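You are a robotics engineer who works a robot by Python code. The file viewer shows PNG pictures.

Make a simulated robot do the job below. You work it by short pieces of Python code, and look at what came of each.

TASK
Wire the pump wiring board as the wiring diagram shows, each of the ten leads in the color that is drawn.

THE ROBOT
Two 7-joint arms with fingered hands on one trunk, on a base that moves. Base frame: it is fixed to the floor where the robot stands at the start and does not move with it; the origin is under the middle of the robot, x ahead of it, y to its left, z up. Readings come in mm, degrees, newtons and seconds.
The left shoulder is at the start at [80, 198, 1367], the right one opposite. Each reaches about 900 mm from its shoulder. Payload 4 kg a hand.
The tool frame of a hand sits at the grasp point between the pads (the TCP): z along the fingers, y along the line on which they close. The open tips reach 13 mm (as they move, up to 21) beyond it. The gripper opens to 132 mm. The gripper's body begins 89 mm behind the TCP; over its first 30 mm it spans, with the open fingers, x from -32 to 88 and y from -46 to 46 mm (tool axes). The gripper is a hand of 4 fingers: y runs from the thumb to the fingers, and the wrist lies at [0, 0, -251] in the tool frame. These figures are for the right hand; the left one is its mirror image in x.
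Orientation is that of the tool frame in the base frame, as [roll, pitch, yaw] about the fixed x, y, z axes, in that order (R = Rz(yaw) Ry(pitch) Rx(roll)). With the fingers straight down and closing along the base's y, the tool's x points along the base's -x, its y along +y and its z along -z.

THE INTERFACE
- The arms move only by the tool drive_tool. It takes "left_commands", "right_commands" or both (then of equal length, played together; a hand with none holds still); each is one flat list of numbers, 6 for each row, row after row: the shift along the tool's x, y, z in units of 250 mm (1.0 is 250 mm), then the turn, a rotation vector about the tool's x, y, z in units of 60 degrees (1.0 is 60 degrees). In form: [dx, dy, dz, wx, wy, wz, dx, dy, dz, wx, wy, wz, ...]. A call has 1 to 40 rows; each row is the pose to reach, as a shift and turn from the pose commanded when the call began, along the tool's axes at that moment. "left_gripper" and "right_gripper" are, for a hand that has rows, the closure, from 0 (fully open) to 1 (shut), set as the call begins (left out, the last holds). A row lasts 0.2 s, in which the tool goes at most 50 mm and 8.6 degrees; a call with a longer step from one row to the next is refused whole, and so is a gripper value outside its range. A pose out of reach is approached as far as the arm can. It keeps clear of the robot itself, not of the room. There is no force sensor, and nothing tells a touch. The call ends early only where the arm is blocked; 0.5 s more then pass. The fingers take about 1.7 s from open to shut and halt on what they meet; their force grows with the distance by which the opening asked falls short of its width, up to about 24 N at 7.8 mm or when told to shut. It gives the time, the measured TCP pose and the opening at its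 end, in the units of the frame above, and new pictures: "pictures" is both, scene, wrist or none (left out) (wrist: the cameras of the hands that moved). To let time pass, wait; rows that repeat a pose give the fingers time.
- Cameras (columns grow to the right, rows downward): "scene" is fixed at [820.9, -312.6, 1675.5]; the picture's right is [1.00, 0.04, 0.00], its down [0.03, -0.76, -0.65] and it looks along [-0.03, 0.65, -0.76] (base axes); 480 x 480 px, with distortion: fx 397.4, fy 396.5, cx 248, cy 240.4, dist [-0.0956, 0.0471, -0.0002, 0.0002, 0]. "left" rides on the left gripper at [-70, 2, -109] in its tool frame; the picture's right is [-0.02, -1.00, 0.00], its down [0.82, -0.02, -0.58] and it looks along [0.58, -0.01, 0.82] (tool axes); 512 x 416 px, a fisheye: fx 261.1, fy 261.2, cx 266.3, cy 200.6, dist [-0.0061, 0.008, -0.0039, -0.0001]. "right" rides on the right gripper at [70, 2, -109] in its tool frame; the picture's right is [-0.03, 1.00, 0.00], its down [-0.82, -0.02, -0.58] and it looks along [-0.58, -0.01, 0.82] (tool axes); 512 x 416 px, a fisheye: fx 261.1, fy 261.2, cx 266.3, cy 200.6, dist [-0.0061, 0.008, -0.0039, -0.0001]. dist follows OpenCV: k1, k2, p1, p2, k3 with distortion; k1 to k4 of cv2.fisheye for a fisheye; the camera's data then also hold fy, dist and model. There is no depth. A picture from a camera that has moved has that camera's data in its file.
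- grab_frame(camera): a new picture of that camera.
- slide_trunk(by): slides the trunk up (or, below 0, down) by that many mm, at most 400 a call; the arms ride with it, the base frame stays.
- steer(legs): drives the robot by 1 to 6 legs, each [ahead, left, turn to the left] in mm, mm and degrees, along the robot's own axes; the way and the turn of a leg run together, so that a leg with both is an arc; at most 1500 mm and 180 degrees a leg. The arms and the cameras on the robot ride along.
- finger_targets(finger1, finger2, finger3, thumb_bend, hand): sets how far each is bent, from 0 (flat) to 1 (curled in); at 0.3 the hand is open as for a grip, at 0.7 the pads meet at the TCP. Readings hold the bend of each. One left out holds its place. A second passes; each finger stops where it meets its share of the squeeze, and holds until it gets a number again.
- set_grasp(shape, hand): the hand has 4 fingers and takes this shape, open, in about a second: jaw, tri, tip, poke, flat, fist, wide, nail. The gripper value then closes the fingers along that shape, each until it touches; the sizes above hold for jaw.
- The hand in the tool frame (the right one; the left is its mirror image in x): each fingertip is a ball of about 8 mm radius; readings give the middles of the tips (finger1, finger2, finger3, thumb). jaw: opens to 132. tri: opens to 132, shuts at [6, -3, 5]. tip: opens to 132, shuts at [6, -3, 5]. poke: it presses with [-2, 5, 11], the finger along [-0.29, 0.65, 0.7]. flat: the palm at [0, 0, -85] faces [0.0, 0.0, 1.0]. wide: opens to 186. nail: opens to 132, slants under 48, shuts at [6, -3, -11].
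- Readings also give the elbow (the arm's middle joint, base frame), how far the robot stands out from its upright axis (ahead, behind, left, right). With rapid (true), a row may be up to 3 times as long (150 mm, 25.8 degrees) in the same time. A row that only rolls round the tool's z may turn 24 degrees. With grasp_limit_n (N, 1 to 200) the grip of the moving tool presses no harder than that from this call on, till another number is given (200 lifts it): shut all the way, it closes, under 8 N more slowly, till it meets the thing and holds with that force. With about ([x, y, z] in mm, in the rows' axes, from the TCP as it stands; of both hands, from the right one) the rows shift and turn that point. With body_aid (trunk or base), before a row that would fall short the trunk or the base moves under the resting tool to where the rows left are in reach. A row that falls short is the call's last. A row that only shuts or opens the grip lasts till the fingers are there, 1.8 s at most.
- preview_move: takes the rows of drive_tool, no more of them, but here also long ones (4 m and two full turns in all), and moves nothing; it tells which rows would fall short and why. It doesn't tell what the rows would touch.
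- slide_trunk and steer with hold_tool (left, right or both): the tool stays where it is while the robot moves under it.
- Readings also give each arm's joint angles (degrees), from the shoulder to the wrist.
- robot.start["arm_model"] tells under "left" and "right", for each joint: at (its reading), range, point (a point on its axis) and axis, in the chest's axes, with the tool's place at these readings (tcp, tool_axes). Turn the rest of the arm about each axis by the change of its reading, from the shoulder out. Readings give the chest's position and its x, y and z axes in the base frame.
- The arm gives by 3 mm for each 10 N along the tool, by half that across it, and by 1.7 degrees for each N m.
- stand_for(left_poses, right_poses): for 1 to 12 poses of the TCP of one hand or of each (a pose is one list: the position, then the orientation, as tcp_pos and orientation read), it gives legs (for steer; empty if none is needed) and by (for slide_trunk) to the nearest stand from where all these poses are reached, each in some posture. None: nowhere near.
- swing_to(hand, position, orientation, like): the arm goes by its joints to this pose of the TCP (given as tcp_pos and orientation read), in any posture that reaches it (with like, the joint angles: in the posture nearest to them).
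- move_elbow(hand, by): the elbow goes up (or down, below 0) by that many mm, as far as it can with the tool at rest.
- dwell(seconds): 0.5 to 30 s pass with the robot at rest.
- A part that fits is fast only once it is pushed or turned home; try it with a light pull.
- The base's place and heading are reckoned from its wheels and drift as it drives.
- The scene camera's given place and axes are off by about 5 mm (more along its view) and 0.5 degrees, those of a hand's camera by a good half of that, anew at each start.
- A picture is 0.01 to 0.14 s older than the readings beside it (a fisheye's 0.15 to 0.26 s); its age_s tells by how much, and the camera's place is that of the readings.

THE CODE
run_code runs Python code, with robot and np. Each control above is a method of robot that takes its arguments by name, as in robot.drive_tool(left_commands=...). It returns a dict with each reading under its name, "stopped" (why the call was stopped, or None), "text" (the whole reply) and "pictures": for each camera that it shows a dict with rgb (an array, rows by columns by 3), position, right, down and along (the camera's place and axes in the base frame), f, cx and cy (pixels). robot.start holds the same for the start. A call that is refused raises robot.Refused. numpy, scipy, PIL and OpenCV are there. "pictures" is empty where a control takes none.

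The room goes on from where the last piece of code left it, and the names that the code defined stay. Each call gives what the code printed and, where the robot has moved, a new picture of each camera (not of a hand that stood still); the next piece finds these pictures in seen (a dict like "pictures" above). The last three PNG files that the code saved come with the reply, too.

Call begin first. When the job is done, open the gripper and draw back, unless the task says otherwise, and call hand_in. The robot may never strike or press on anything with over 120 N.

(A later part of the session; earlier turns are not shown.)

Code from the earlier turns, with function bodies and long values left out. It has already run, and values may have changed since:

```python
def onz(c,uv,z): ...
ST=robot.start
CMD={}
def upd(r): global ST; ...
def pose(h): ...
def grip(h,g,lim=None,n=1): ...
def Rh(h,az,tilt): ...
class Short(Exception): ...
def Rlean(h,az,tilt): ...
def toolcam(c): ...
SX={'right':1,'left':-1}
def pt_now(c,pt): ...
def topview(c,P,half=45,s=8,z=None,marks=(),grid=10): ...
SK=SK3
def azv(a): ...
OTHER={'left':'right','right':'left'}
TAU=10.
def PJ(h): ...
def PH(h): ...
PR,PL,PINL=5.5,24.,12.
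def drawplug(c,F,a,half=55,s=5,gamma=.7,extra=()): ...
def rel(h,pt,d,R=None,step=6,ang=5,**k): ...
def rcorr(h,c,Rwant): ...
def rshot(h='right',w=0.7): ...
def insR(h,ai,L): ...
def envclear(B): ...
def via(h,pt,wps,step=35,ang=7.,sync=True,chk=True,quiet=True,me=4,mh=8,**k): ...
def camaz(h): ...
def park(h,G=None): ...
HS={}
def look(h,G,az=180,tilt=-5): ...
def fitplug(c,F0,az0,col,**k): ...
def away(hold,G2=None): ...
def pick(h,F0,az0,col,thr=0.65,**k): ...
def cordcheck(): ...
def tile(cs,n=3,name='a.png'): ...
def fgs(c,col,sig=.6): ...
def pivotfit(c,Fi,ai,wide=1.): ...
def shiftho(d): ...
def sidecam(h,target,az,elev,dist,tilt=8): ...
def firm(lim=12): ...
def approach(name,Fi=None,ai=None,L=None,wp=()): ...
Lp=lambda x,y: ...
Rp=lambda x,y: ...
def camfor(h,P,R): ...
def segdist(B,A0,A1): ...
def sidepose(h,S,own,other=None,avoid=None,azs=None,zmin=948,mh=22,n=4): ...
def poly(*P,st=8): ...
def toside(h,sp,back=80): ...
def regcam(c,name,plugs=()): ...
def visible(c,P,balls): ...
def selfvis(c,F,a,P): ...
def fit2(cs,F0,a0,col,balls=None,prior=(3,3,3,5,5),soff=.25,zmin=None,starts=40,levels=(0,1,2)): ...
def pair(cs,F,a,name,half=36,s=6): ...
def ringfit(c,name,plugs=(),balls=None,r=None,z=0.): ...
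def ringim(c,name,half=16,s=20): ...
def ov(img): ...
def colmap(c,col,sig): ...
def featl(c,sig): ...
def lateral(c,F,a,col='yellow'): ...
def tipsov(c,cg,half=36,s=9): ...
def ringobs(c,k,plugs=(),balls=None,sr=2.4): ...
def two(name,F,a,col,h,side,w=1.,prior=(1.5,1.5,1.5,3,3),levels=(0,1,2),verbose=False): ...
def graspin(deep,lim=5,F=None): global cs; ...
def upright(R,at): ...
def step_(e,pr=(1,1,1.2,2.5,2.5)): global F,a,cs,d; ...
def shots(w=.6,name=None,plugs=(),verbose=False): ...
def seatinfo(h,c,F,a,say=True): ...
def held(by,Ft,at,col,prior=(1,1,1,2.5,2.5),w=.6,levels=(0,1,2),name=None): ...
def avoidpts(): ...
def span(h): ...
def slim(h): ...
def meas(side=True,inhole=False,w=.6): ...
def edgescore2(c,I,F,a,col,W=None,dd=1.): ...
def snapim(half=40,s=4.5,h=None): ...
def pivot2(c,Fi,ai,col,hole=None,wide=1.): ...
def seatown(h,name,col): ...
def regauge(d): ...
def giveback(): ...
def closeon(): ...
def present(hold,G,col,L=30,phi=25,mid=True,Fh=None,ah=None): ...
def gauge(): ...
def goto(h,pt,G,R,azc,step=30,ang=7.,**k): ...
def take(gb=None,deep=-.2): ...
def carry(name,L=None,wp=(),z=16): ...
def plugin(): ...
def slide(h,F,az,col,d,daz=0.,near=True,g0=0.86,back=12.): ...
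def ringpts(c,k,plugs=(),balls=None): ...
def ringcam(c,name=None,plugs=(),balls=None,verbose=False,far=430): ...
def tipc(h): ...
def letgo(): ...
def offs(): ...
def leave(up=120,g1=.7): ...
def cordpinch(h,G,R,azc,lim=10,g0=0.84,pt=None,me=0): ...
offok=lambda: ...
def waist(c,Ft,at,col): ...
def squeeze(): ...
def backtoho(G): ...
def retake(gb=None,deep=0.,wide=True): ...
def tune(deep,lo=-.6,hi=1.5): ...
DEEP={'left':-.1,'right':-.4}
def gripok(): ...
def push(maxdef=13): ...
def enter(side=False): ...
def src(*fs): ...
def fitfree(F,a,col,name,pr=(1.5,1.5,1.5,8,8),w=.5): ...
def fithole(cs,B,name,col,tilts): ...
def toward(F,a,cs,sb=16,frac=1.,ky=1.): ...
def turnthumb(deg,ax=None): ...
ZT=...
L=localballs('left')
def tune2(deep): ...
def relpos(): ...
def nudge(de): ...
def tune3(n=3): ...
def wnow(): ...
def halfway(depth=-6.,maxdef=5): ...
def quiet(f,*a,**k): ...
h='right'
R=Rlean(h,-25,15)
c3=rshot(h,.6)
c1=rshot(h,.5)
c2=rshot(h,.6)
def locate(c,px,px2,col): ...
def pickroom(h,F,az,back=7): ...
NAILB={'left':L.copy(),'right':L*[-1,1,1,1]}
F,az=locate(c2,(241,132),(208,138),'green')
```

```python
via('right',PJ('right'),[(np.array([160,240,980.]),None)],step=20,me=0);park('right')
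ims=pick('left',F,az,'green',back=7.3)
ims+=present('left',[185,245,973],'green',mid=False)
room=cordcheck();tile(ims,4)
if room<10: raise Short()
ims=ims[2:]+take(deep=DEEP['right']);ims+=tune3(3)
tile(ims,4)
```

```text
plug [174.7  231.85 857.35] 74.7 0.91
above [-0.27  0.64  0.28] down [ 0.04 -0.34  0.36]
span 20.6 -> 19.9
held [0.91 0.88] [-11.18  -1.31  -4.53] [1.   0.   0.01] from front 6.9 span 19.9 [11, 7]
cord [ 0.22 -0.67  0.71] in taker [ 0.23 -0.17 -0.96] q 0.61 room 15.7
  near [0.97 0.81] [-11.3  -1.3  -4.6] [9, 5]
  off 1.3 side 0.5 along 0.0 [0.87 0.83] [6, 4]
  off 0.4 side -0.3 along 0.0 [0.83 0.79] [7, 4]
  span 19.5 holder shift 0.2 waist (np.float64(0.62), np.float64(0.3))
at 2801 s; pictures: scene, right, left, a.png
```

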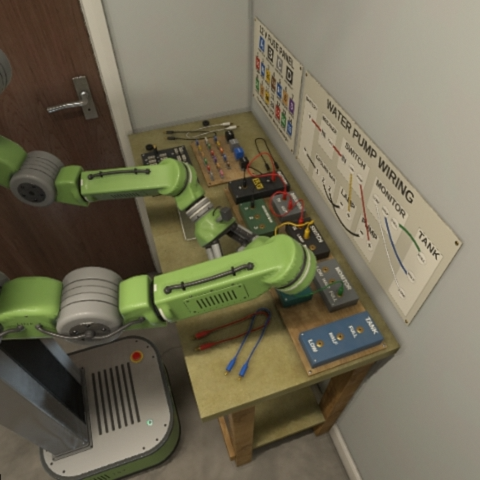

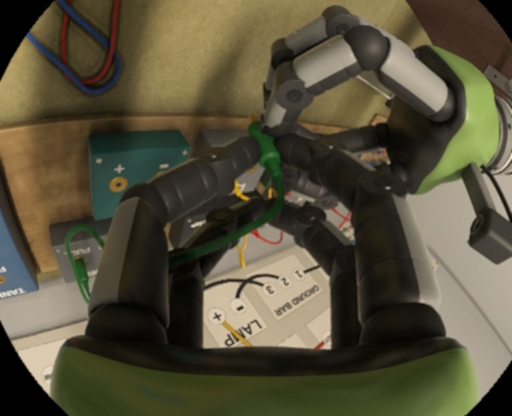

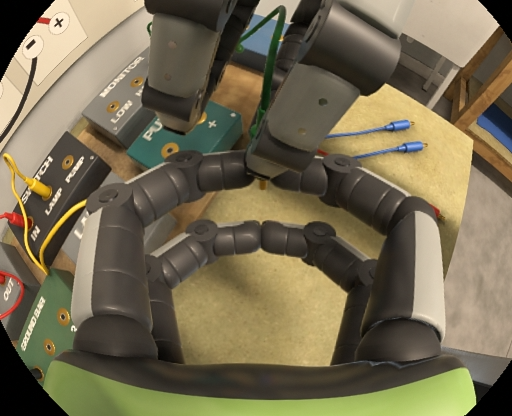

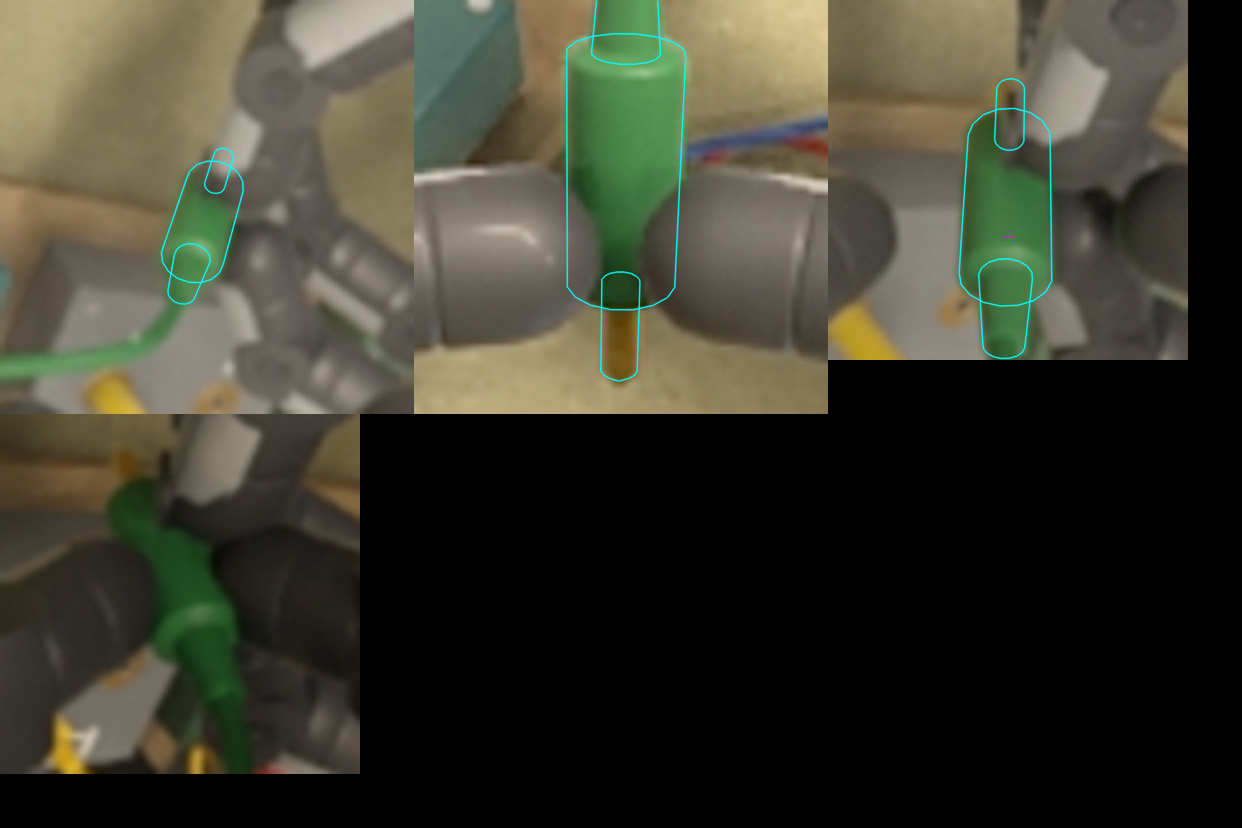

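```python
hold,ins,col='left','right','green'
grip(hold,0.80,lim=200);rel(hold,PH(hold),-CMD[hold][1][:,2]*45+HS['af']*12,step=10)
def refit(ins,col,Ft,at,ys=(0,-.2,-.4,.2),w=.5):
    P,R=pose(ins);cs,B=shots(w,None,[(P+R@Ft,R@at)]);P,R=cs[ins]['T'];C=PJ(ins);s0=(Ft-C)@at;out=[]
    for y in ys:
        a_=at*[1,0,1];a_/=np.linalg.norm(a_);a_=a_*np.sqrt(1-y*y)+[0,y,0]
        F,a,sc,off=fit2([cs[ins],cs[OTHER[ins]]],P+R@(C+a_*s0),R@a_,col,B,(1.5,1.5,1.5,5,5),soff=.3,levels=(1,2),starts=15);out.append((sc.sum(),F,a,sc))
    _,F,a,sc=max(out,key=lambda t:t[0]);Fi,ai=seatinfo(ins,cs[ins],F,a);HS.update(Fi=Fi,ai=ai);print(sc,waist(cs[ins],Fi,ai,col))
    return [drawplug(cs[k],F,a,half=45,s=4) for k in(ins,OTHER[ins])]
tile(refit(ins,col,HS['Ft2'],HS['at2'],(0,-.2,-.4)))
```

```text
span 19.0 offset -0.0 from front 17.3 axis [ 0.37 -0.16  0.91]
[0.76 0.79] (np.float64(0.57), np.float64(-0.3))
at 2806 s; pictures: scene, left, a.png
```

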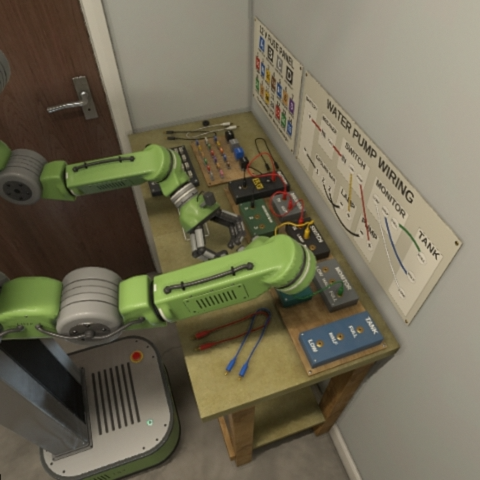

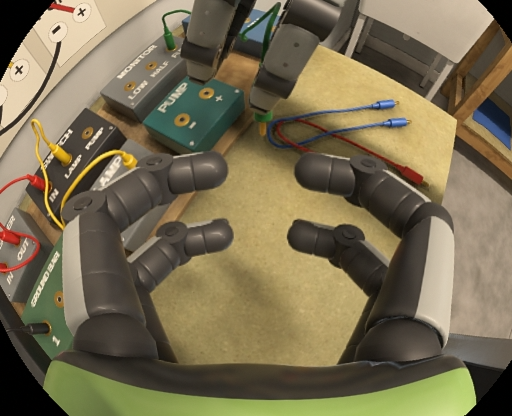

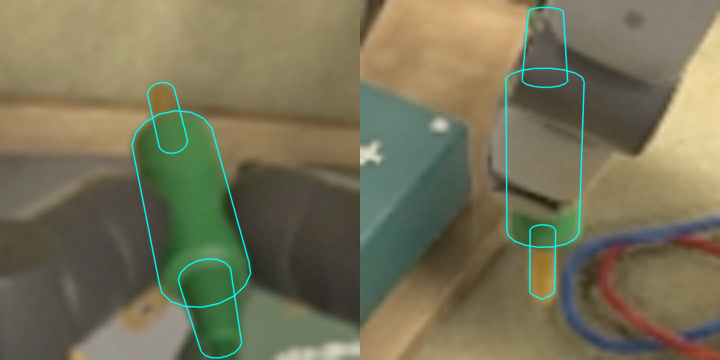

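```python
grip('right',1.0,lim=10)
away('left',np.array([150,480,1030.]))
c=rshot('right',.5)
for k in range(3): Fi,ai,sc,x=pivot2(c,HS['Fi'],HS['ai'],'green',wide=2.);HS.update(Fi=Fi,ai=ai)
print(Fi,ai,sc,waist(c,Fi,ai,'green'),span('right'))
ims=[drawplug(toolcam(c),Fi,ai,half=45,s=4)]
ims.append(carry('TFULL',L=-15))
print(waist(HS['c'],HS['Fi'],HS['ai'],'green'))
tile(ims,3)
```

```text
[24.31 -2.49 19.83] [ 0.36 -0.15  0.92] 0.7695979812528306 (np.float64(0.64), np.float64(0.5)) 20.5
 tip [ 1.4 -0.6 14.8]  tilt [1.5 3.2] err [ 0.8 -1.1  0.3] fit 0.67 n [2] span 21.5 offset -0.1 from front 17.9 axis [ 0.37 -0.09  0.92]
(np.float64(0.63), np.float64(0.5))
at 2820 s; pictures: scene, right, left, a.png
```

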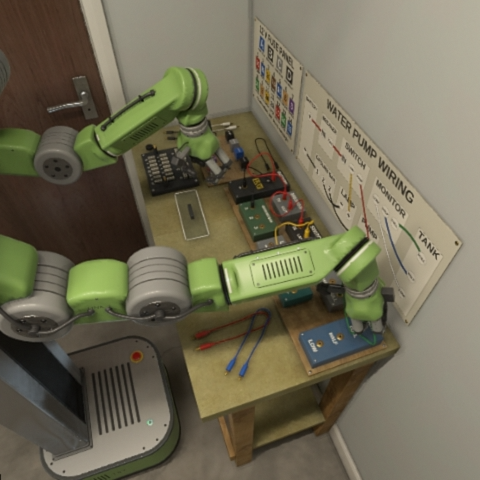

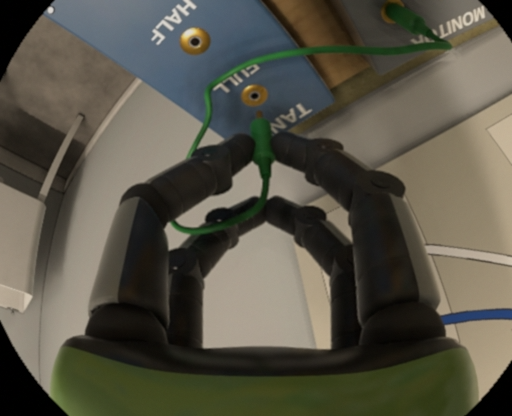

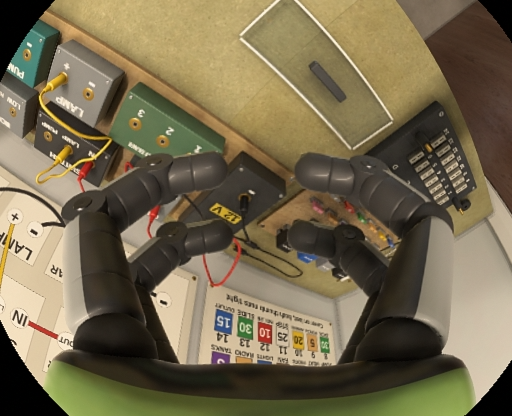

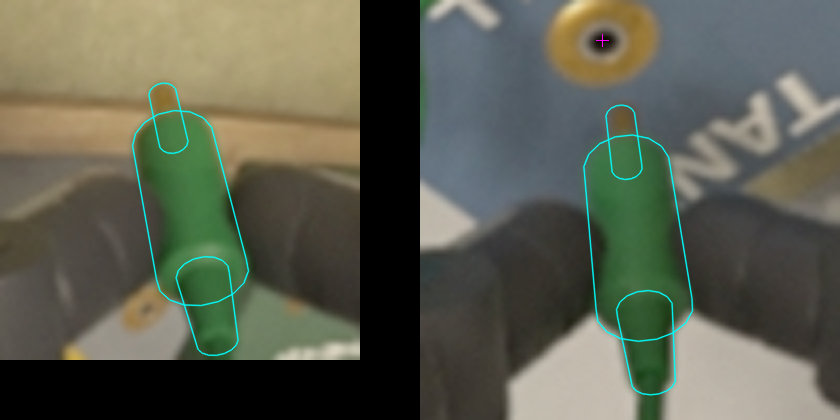

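```python
ins='right';tip=lambda:HS['Fi']+HS['ai']*PINL
quiet(meas,False,False,.5)
via(ins,tip(),[(SK['TFULL']+[0,0,12],insR(ins,HS['ai'],-8))],step=6,ang=5,me=0)
grip(ins,1.0,lim=24,n=2);quiet(meas,False,False,.5);w=waist(HS['c'],HS['Fi'],HS['ai'],'green')[0];print(w)
if not .52<w<.74: tile([snapim()]);raise Short()
ims=quiet(enter,False);tile(ims,3)
if HS['good']: ims+=quiet(halfway);tile(ims,3)
```

```text
tip [ 1.3 -0.3 14.9] tilt [1.6 3.8] err [ 0.7 -1.1 0.4] 0.69 21.5 -0.0 17.9

 tip [ 0.3 -0.4 10.6] tilt [0.4 0.4] err [-0.9 0.1 -2.1] 0.72 19.1 -0.1 17.8

0.56
 tip [0.1 0.1 5.2] tilt [ 0.3 -0. ] err [-0.2 -0.3 -0.4] 0.75 19.1 -0.1 17.8
 tip [-0.1 0.2 2. ] tilt [ 0.2 -0.1] err [-0.8 -1.1 -1. ] 0.72 19.1 -0.1 17.8
 tip [ 0.1 -0.8 0.3] tilt [ 0.2 -0.1] err [-0.6 -1.4 0.2] 0.76 19.1 -0.2 17.8
 tip [-1. -0.7 -0.8] tilt [ 0.2 -0.3] err [-1.8 -1.9 -1.5] 0.74 19.1 -0.2 17.8
 tip [-0.4 0.2 -0.9] tilt [-0.1 -0.1] err [-0.5 0.1 1.2] 0.76 19.1 -0.2 17.8
 tip [-0. -0.1 -1.7] tilt [ 0.9 -0.5] err [-1.9 -1.4 0.5] 0.74 19.1 -0.3 17.7
 tip [ 0.4 -0.1 -2.4] tilt [ 0.8 -0.4] err [-1.2 -0.4 1.4] 0.76 19.1 -0.3 17.7
 tip [ 0.3 -0. -3.6] tilt [ 0.9 -0.5] err [-2.2 -0.7 1.7] 0.76 18.8 -0.3 17.7

 tip [ 0.1 -0.1 -5.7] tilt [ 0.8 -0.5] err [-2.1 -1. 2.6] 0.75 18.8 -0.4 17.4
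 waist 0.56
 tip [ 0. -0.1 -6.3] tilt [-0.5 -0.3] err [-0.9 -0.8 2.2] 0.76 18.8 -0.3 17.1
 waist 0.55
at 2835 s; pictures: scene, right, a.png
```

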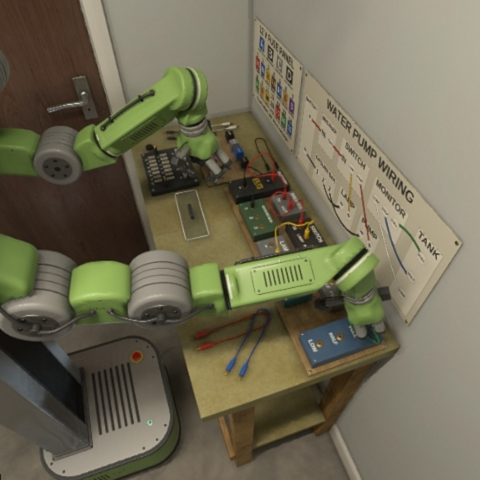

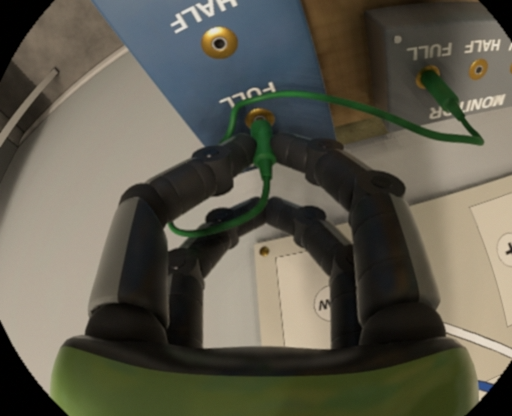

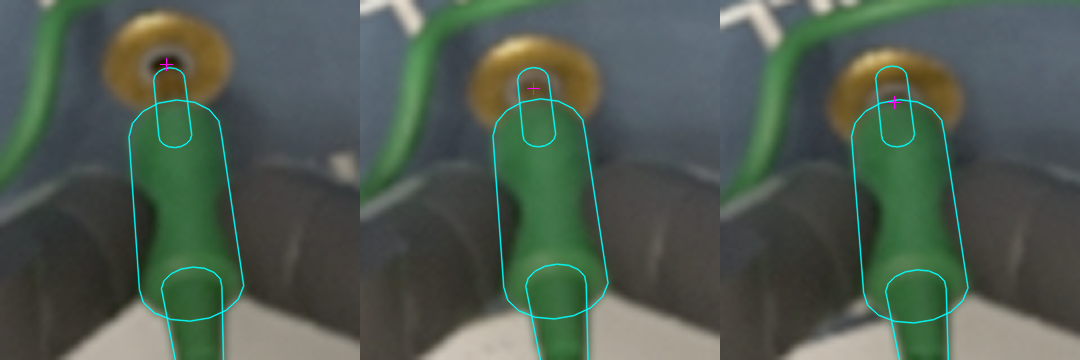

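```python
ims=quiet(push);tile(ims,3);print(HS['proud'])
```

```text
tip [-0.1 -0. -6.9] tilt [-1.4 0.3] err [ 0. -0.8 3.8] 0.78 18.8 -0.3 16.8
 tip [-0.2 0. -7.4] tilt [-1.4 -0.2] err [-0.6 -0.8 6.7] 0.78 18.8 -0.3 16.6
 tip [ -0.4 -0. -11.8] tilt [-1.8 -0.3] err [ 0.6 -0.5 4.9] 0.68 18.8 -0.4 16.8
 tip [ -0.4 -0.1 -12.4] tilt [-2. -0.5] err [ 0.8 -0.3 5.9] 0.69 18.8 -0.4 16.8
TFULL proud -0.4 tilt [-0.1 -0.2] [0.8] 4

-0.3847810042218498
at 2843 s; pictures: scene, right, a.png
```

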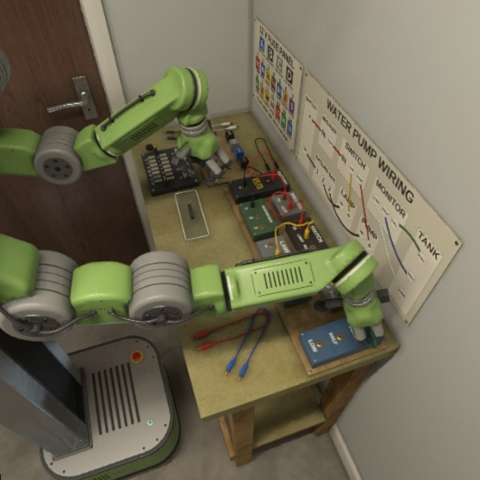

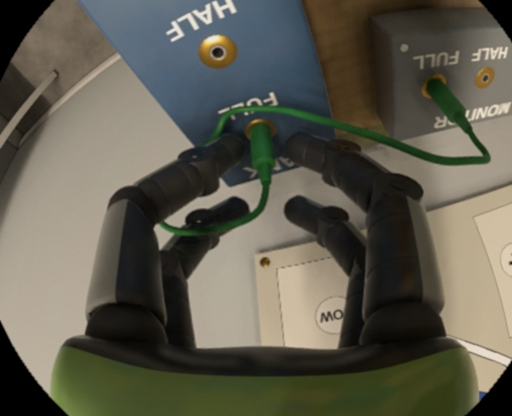

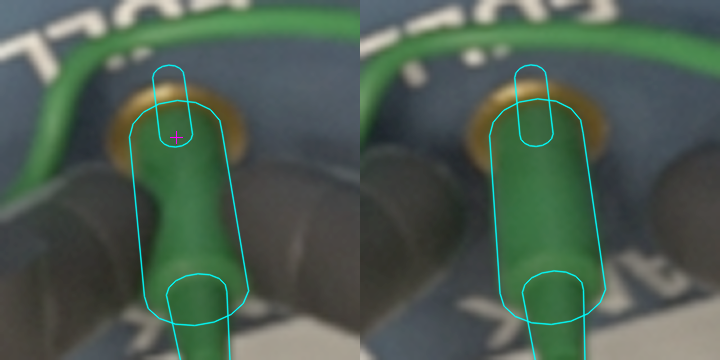

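```python
ins='right';z=CMD[ins][1][:,2];grip(ins,.7,lim=200);rel(ins,PJ(ins),-z*30,step=6);c1=rshot(ins,.5)
rel(ins,PJ(ins),-z*30,step=6);c2=rshot(ins,.5)
tile([c1['rgb'],c2['rgb']])
```

```text
at 2848 s; pictures: scene, right, a.png
```

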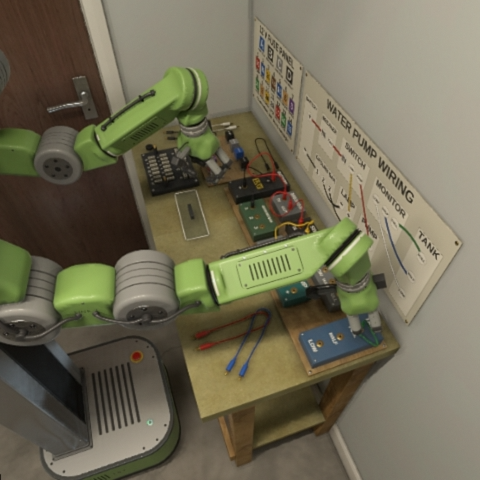

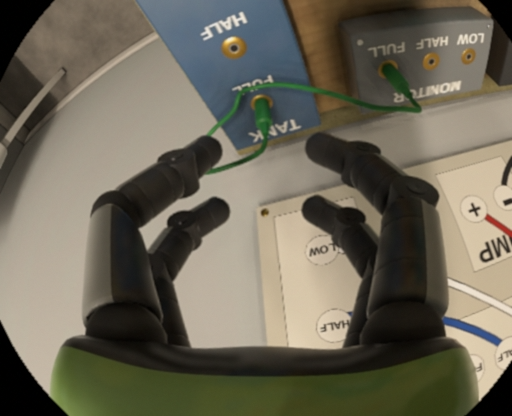

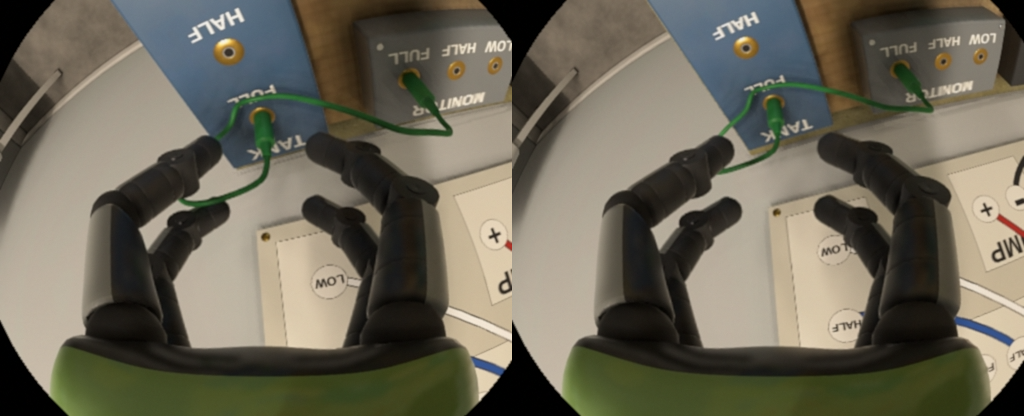

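```python
WT={'right':(.60,.54,.665),'left':(.60,.54,.665)};DEEP['right']=-.8
def nailpick(h,F,az,c,back=7.,tau=TAU,zt=5.0,lim=5,lift=35):
    pt=PH(h);G=F-azv(az)*back;G[2]=ZT+zt;R=Rlean(h,az,tau)
    rel(h,pt,G+[0,0,9]-pt_now(c,pt),rcorr(h,c,R),step=10)
    c=rshot(h,.5);e1=G+[0,0,9]-pt_now(c,pt)
    rel(h,pt,G-[0,0,1.1]-pt_now(c,pt),step=3)
    c1=rshot(h,.5);e=pt_now(c1,pt)-G;print('above',e1,'down',e)
    if e[2]>-.2: rel(h,pt,[0,0,-min(e[2]+.7,1.5)],step=2);c1=rshot(h,.5);print('  again',pt_now(c1,pt)-G)
    grip(h,1.0,lim=lim);grip(h,1.0);t0=ST[h+'_fingertips']
    rel(h,pt,[0,0,lift],step=7);c2=rshot(h,.5);t=ST[h+'_fingertips']
    print('span',round(t0[0][1]-t0[3][1],1),'->',round(t[0][1]-t[3][1],1))
    return c1,c2
grip(ins,.55,lim=200);rel(ins,PJ(ins),-z*60,step=10)
c=look('right',np.array([170,110,1020.]),180,-3)
tile([c['rgb'],topview(c,[130,120],130,3)])
```

```text
at 2854 s; pictures: scene, right, a.png
```

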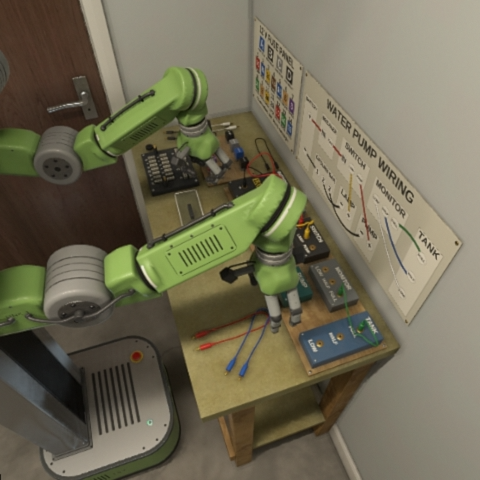

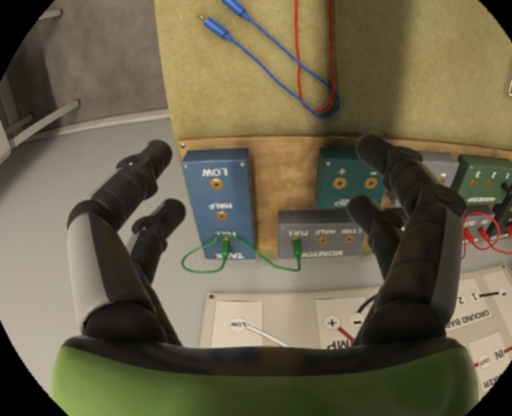

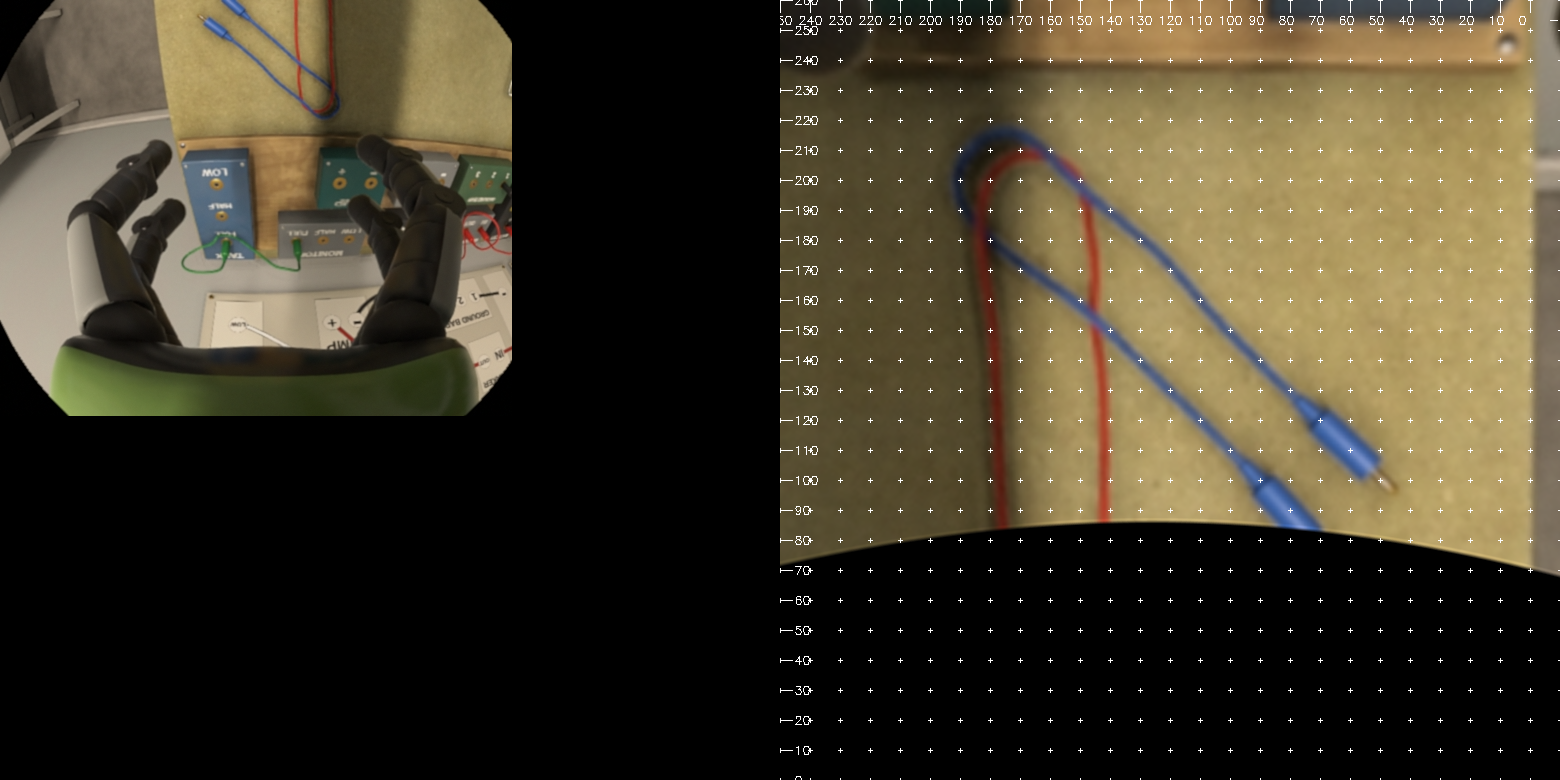

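```python
F,az=locate(c,(207,22),(224,35),'blue')
Fb,azb,sc=fitplug(c,np.array([84,74,ZT+5.3]),227,'blue');print(Fb,azb,sc)
az%=360
F2,az2=slide('right',F,az,'blue',[[18,-8],[40,-8]],daz=18,near=True,g0=.875,back=12.)
print(F2,az2)
c=rshot('right',.6)
tile([c['rgb'],topview(c,F2[:2],80,3,marks=[F2,F])])
```

```text
plug [103.9  53.2 857.4] -133.0 0.91
[ 81.18  73.5  857.35] 222.53664634227232 0.8537768137327952
cage [0.87 1.4  0.92] [[18.3, 8.5, 5.5], [-18.0, 5.9, 5.1], [-17.8, -6.9, 4.6], [18.5, -9.8, 5.5]]
[146.97  43.06 857.35] 245.02028791148996
at 2871 s; pictures: scene, right, a.png
```

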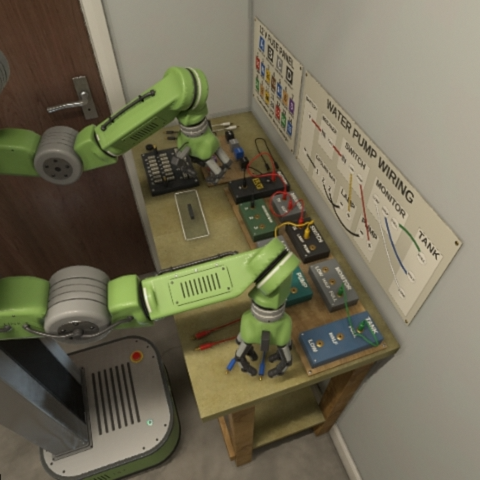

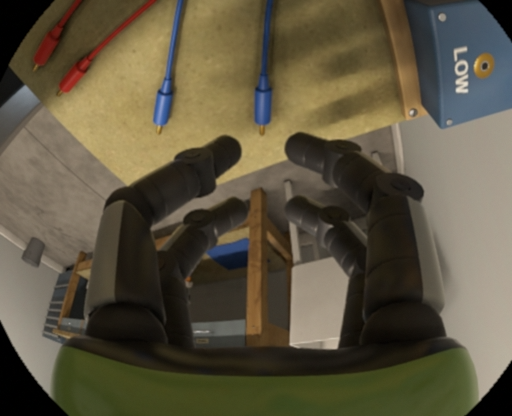

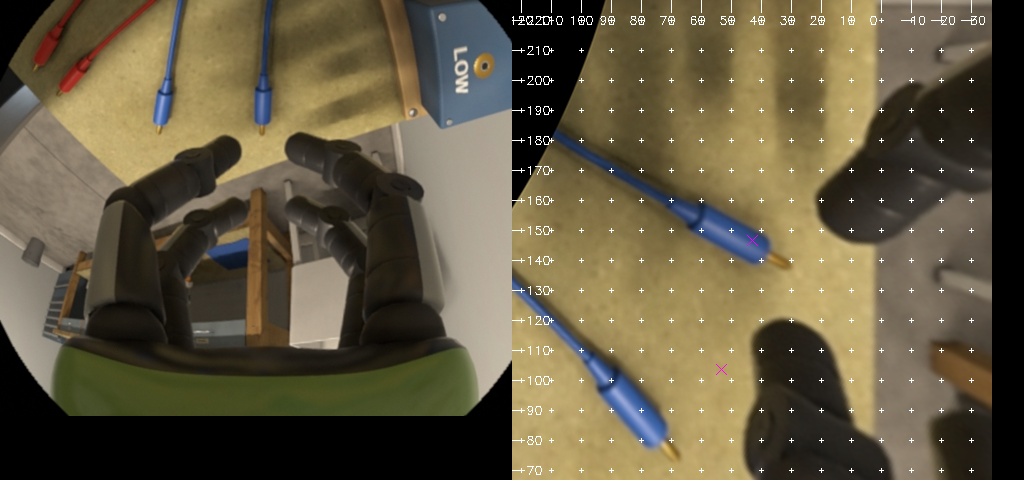

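```python
F,az,sc=fitplug(c,np.array([143,40,ZT+5.3]),243,'blue')
ims=pick('right',F,az,'blue',back=12.)
tile(ims)
h='right';pt=PH(h)
for G,a_ in(([160,90,935.],270),([175,170,950.],330),([160,260,935.],390),([140,325,905.],450)):
    via(h,pt,[(np.array(G),Rlean(h,a_,TAU))],step=15,ang=7,me=0)
c1=rshot(h,.5);print(span(h))
tile(ims+[c1['rgb']])
```

```text
plug [144.42  41.3  857.35] 241.1 0.89
above [ 1.07 -0.32  0.66] down [ 0.14 -0.44 -0.05]
  again [ 0.14 -0.43 -0.2 ]
span 21.6 -> 21.6
21.0
at 2893 s; pictures: scene, right, a.png
```

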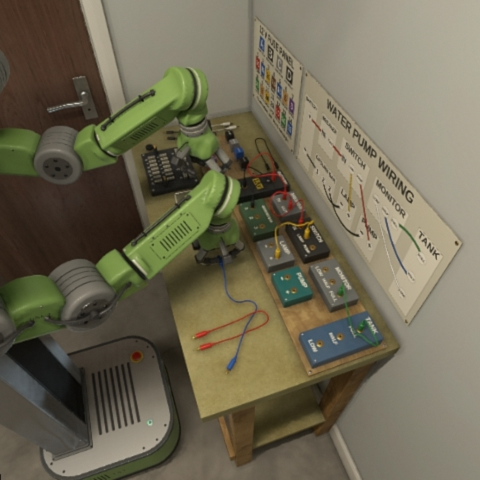

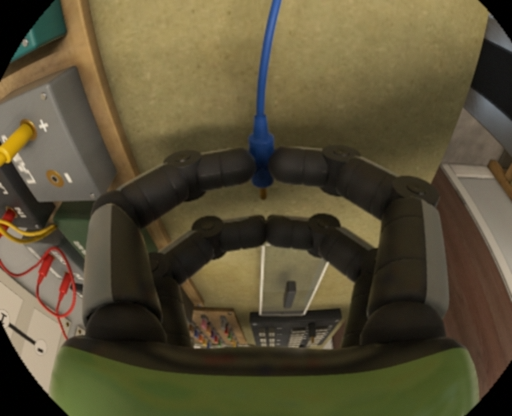

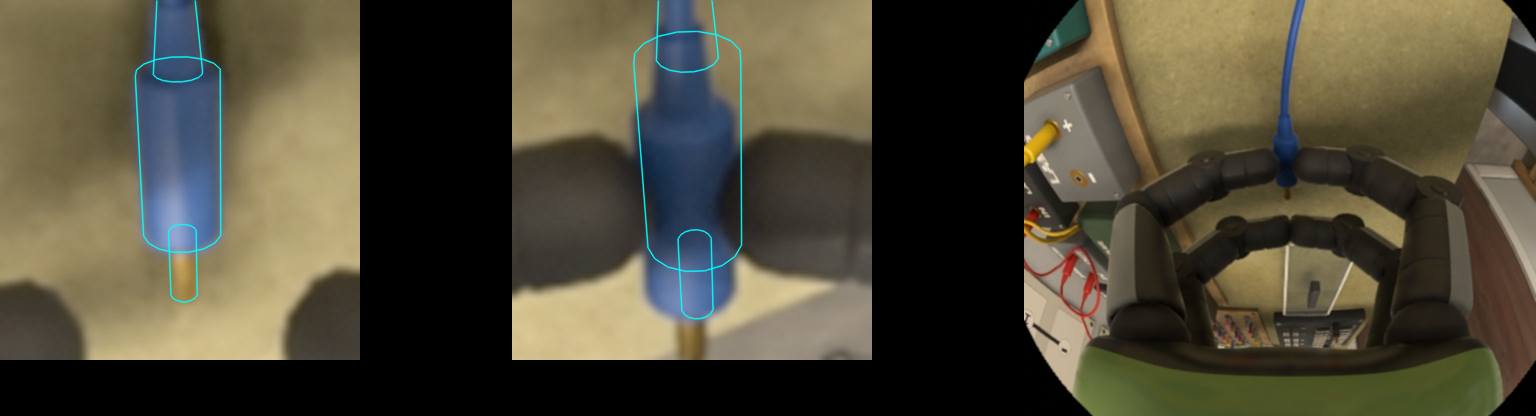

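```python
def laydown(h,G,az,col,back=12.):
    pt=PH(h);R=Rlean(h,az,TAU);G=np.array([G[0],G[1],ZT+6.5])
    via(h,pt,[(G+[0,0,8],R)],step=10,me=0);c=rshot(h,.5);rel(h,pt,G-pt_now(c,pt),step=3)
    grip(h,.9,lim=200);grip(h,.845);rel(h,pt,[0,0,40],step=8);c=rshot(h,.6)
    F,az,sc=fitplug(c,np.r_[G[:2]+azv(az)[:2]*back,ZT+5.3],az,col);print('laid',F.round(1),round(az,1),round(sc,2));return c,F,az
c,F,az=laydown('right',[140,318],90,'blue')
tile([c['rgb'],topview(c,[140,260],110,2.5,marks=[F])])
via('right',PH('right'),[(np.array([150,260,990.]),None)],step=20,me=0);upd(robot.set_grasp(shape='jaw',hand='right'));park('right')
```

```text
laid [145.1 327.7 857.4] 57.9 0.91
at 2905 s; pictures: scene, right, a.png
```

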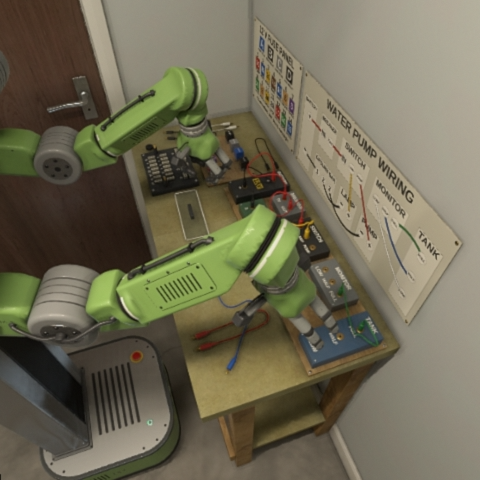

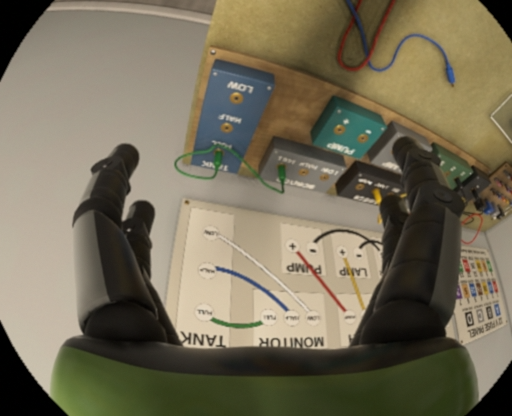

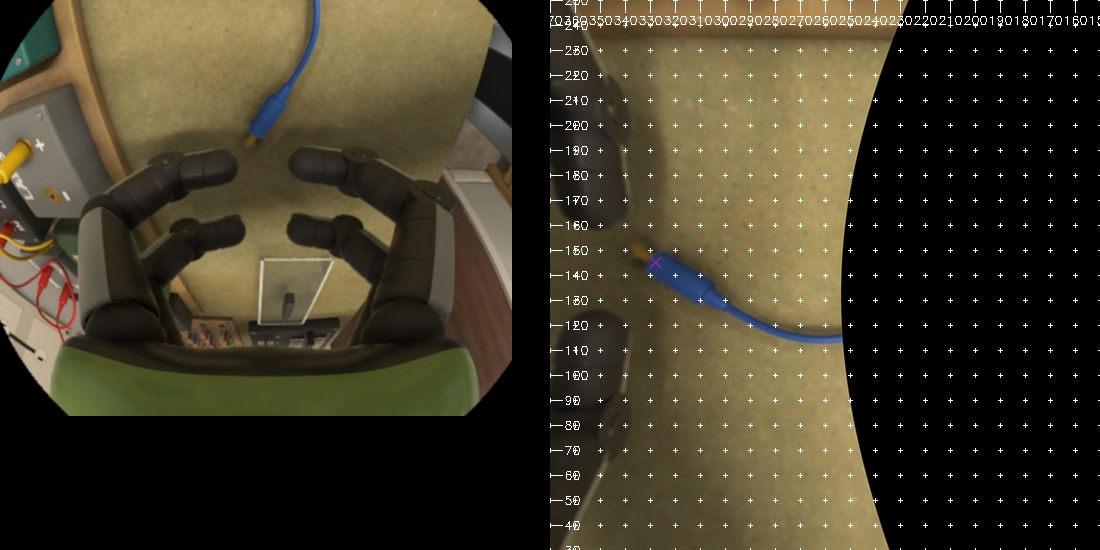

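```python
def handover(hold,F,az,col,G,back=7.3,mid=False):
    ims=pick(hold,F,az,col,back=back);tile(ims,4)
    ims=ims[1:]+present(hold,G,col,mid=mid)
    room=cordcheck();tile(ims,4)
    if room<10 or HS['sc'].min()<.55: raise Short()
    ims+=take(deep=DEEP[HS['ins']]);tile(ims,4);ims+=tune3(3);tile(ims,4)
handover('left',F,az,'blue',[180,270,973])
```

```text
plug [145.22 327.16 857.35] 58.2 0.91
above [0.73 2.63 0.2 ] down [ 0.55  2.33 -0.57]
span 22.0 -> 20.3
held [0.97 1.04] [-13.05  -0.92  -8.53] [ 0.78  0.02 -0.63] from front 3.9 span 20.3 [13, 8]
cord [ 0.42 -0.81 -0.4 ] in taker [ 0.27 -0.64 -0.72] q 0.67 room 8.5
Traceback (most recent call last):
  File "code275", line 7, in <module>
    handover('left',F,az,'blue',[180,270,973])
    ~~~~~~~~^^^^^^^^^^^^^^^^^^^^^^^^^^^^^^^^^^
  File "code275", line 5, in handover
    if room<10 or HS['sc'].min()<.55: raise Short()
                                      ^^^^^^^^^^^^^
Short
at 2928 s; pictures: scene, right, left, a.png
```

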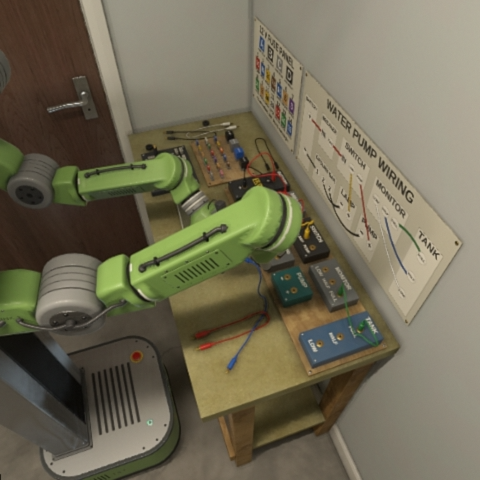

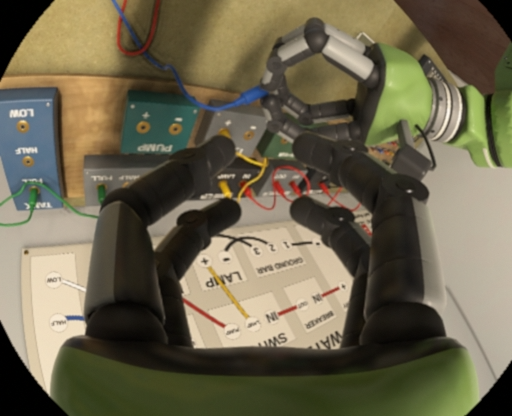

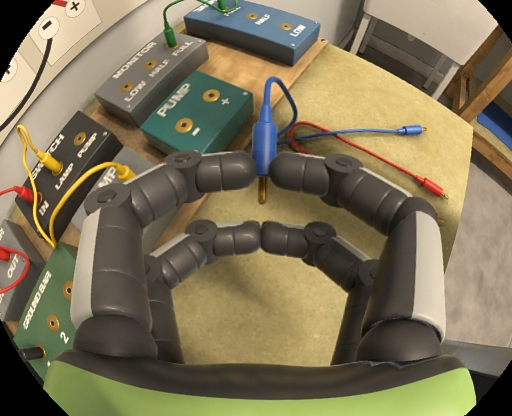

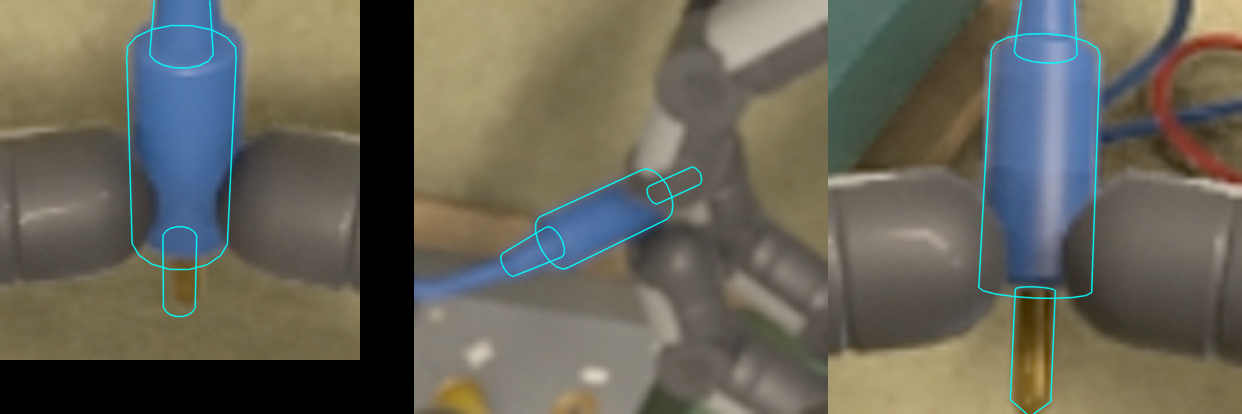

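```python
def putback(G2,az,col):
    hold,ins=HS['hold'],HS['ins'];P0,R0=pose(ins)
    via(ins,PJ(ins),[(P0+R0@PJ(ins)-R0[:,2]*25+[0,-SX[ins]*50,0],None)],step=15,mh=0);park(ins)
    P0,R0=pose(hold);G0=P0+R0@PH(hold);azc=camaz(hold)
    via(hold,PH(hold),[(G0,Rh(hold,azc,0))],step=18,ang=6)
    goto(hold,PH(hold),np.r_[G2,ZT+55],Rlean(hold,az,TAU),az+180,step=15)
    return laydown(hold,G2,az,col,back=5)
c,F,az=putback([140,315],100,'blue')
tile([c['rgb'],topview(c,[140,300],70,3,marks=[F])])
```

```text
laid [137.4 322.1 857.4] 94.3 0.91
at 2942 s; pictures: scene, right, left, a.png
```

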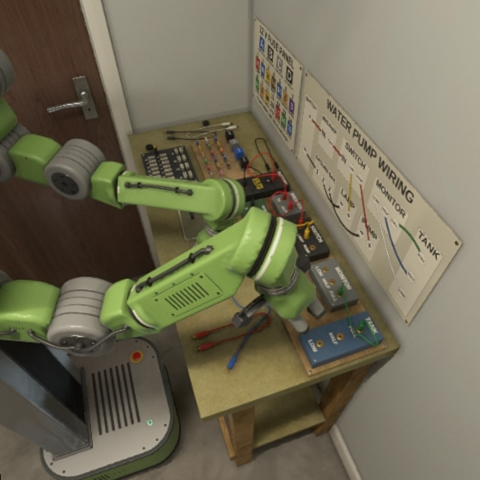

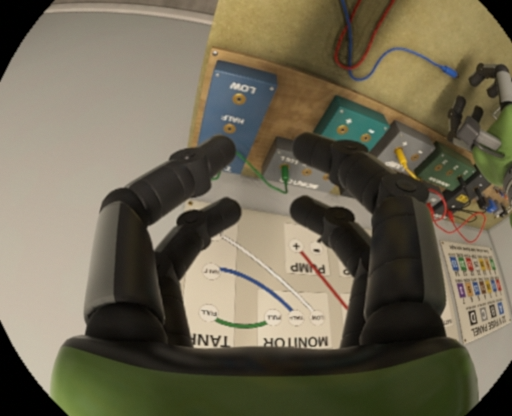

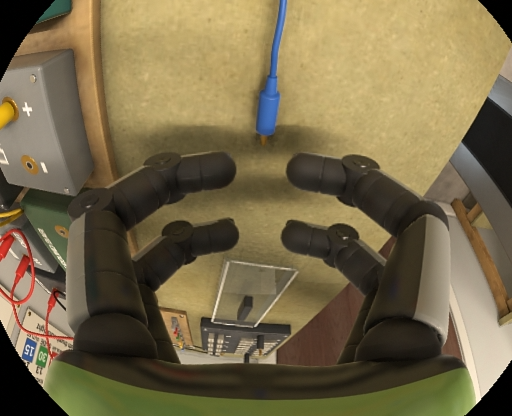

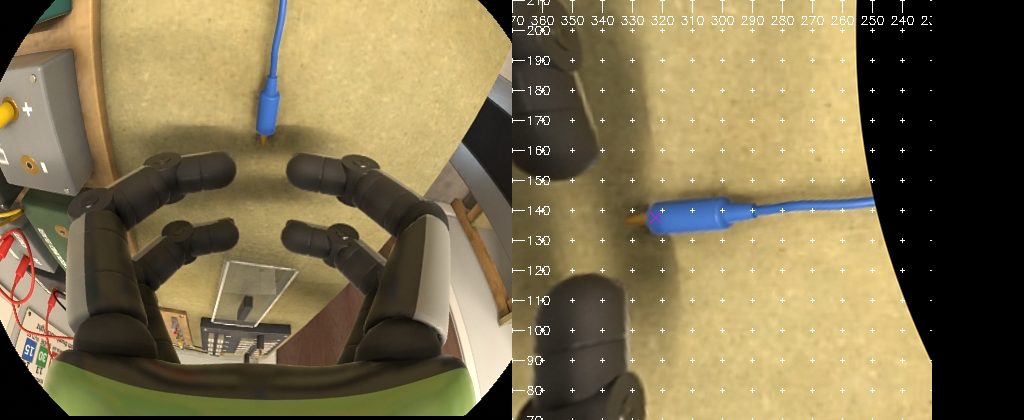

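```python
def nailpick(h,F,az,c,back=7.,tau=TAU,zt=5.0,lim=5,lift=35):
    pt=PH(h);G=F-azv(az)*back;G[2]=ZT+zt;R=Rlean(h,az,tau)
    rel(h,pt,G+[0,0,9]-pt_now(c,pt),rcorr(h,c,R),step=10)
    c=rshot(h,.5);e1=G+[0,0,9]-pt_now(c,pt)
    rel(h,pt,G-[0,0,1.1]-pt_now(c,pt),step=3)
    for k in range(3):
        c1=rshot(h,.5);e=pt_now(c1,pt)-G;print('down',e,end=' ');al=e@azv(az)
        if k==2 or (abs(al)<.9 and np.linalg.norm(e[:2])<2 and (e[2]<-.2 or k)): break
        rel(h,pt,np.r_[-e[:2]*.9,-np.clip(e[2]+.7,0,1.2)],step=2)
    grip(h,1.0,lim=lim);grip(h,1.0);t0=ST[h+'_fingertips']
    rel(h,pt,[0,0,lift],step=7);c2=rshot(h,.5);t=ST[h+'_fingertips']
    print('span',round(t0[0][1]-t0[3][1],1),'->',round(t[0][1]-t[3][1],1))
    return c1,c2
handover('left',F,az,'blue',[180,262,968],back=7.8)
```

```text
plug [138.31 321.44 857.35] 95.3 0.9
down [ 0.21 -0.9  -0.92] down [ 0.55 -0.01 -0.26] span 21.5 -> 21.5
held [0.98 0.97] [-11.26  -0.01  -8.42] [0.97 0.02 0.26] from front 6.5 span 21.5 [13, 7]
cord [ 0.43 -0.78 -0.46] in taker [-0.06 -0.99  0.11] q 0.52 room 3.6
Traceback (most recent call last):
  File "code277", line 14, in <module>
    handover('left',F,az,'blue',[180,262,968],back=7.8)
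    ~~~~~~~~^^^^^^^^^^^^^^^^^^^^^^^^^^^^^^^^^^^^^^^^^^^
  File "code275", line 5, in handover
    if room<10 or HS['sc'].min()<.55: raise Short()
                                      ^^^^^^^^^^^^^
Short
at 2960 s; pictures: scene, right, left, a.png
```

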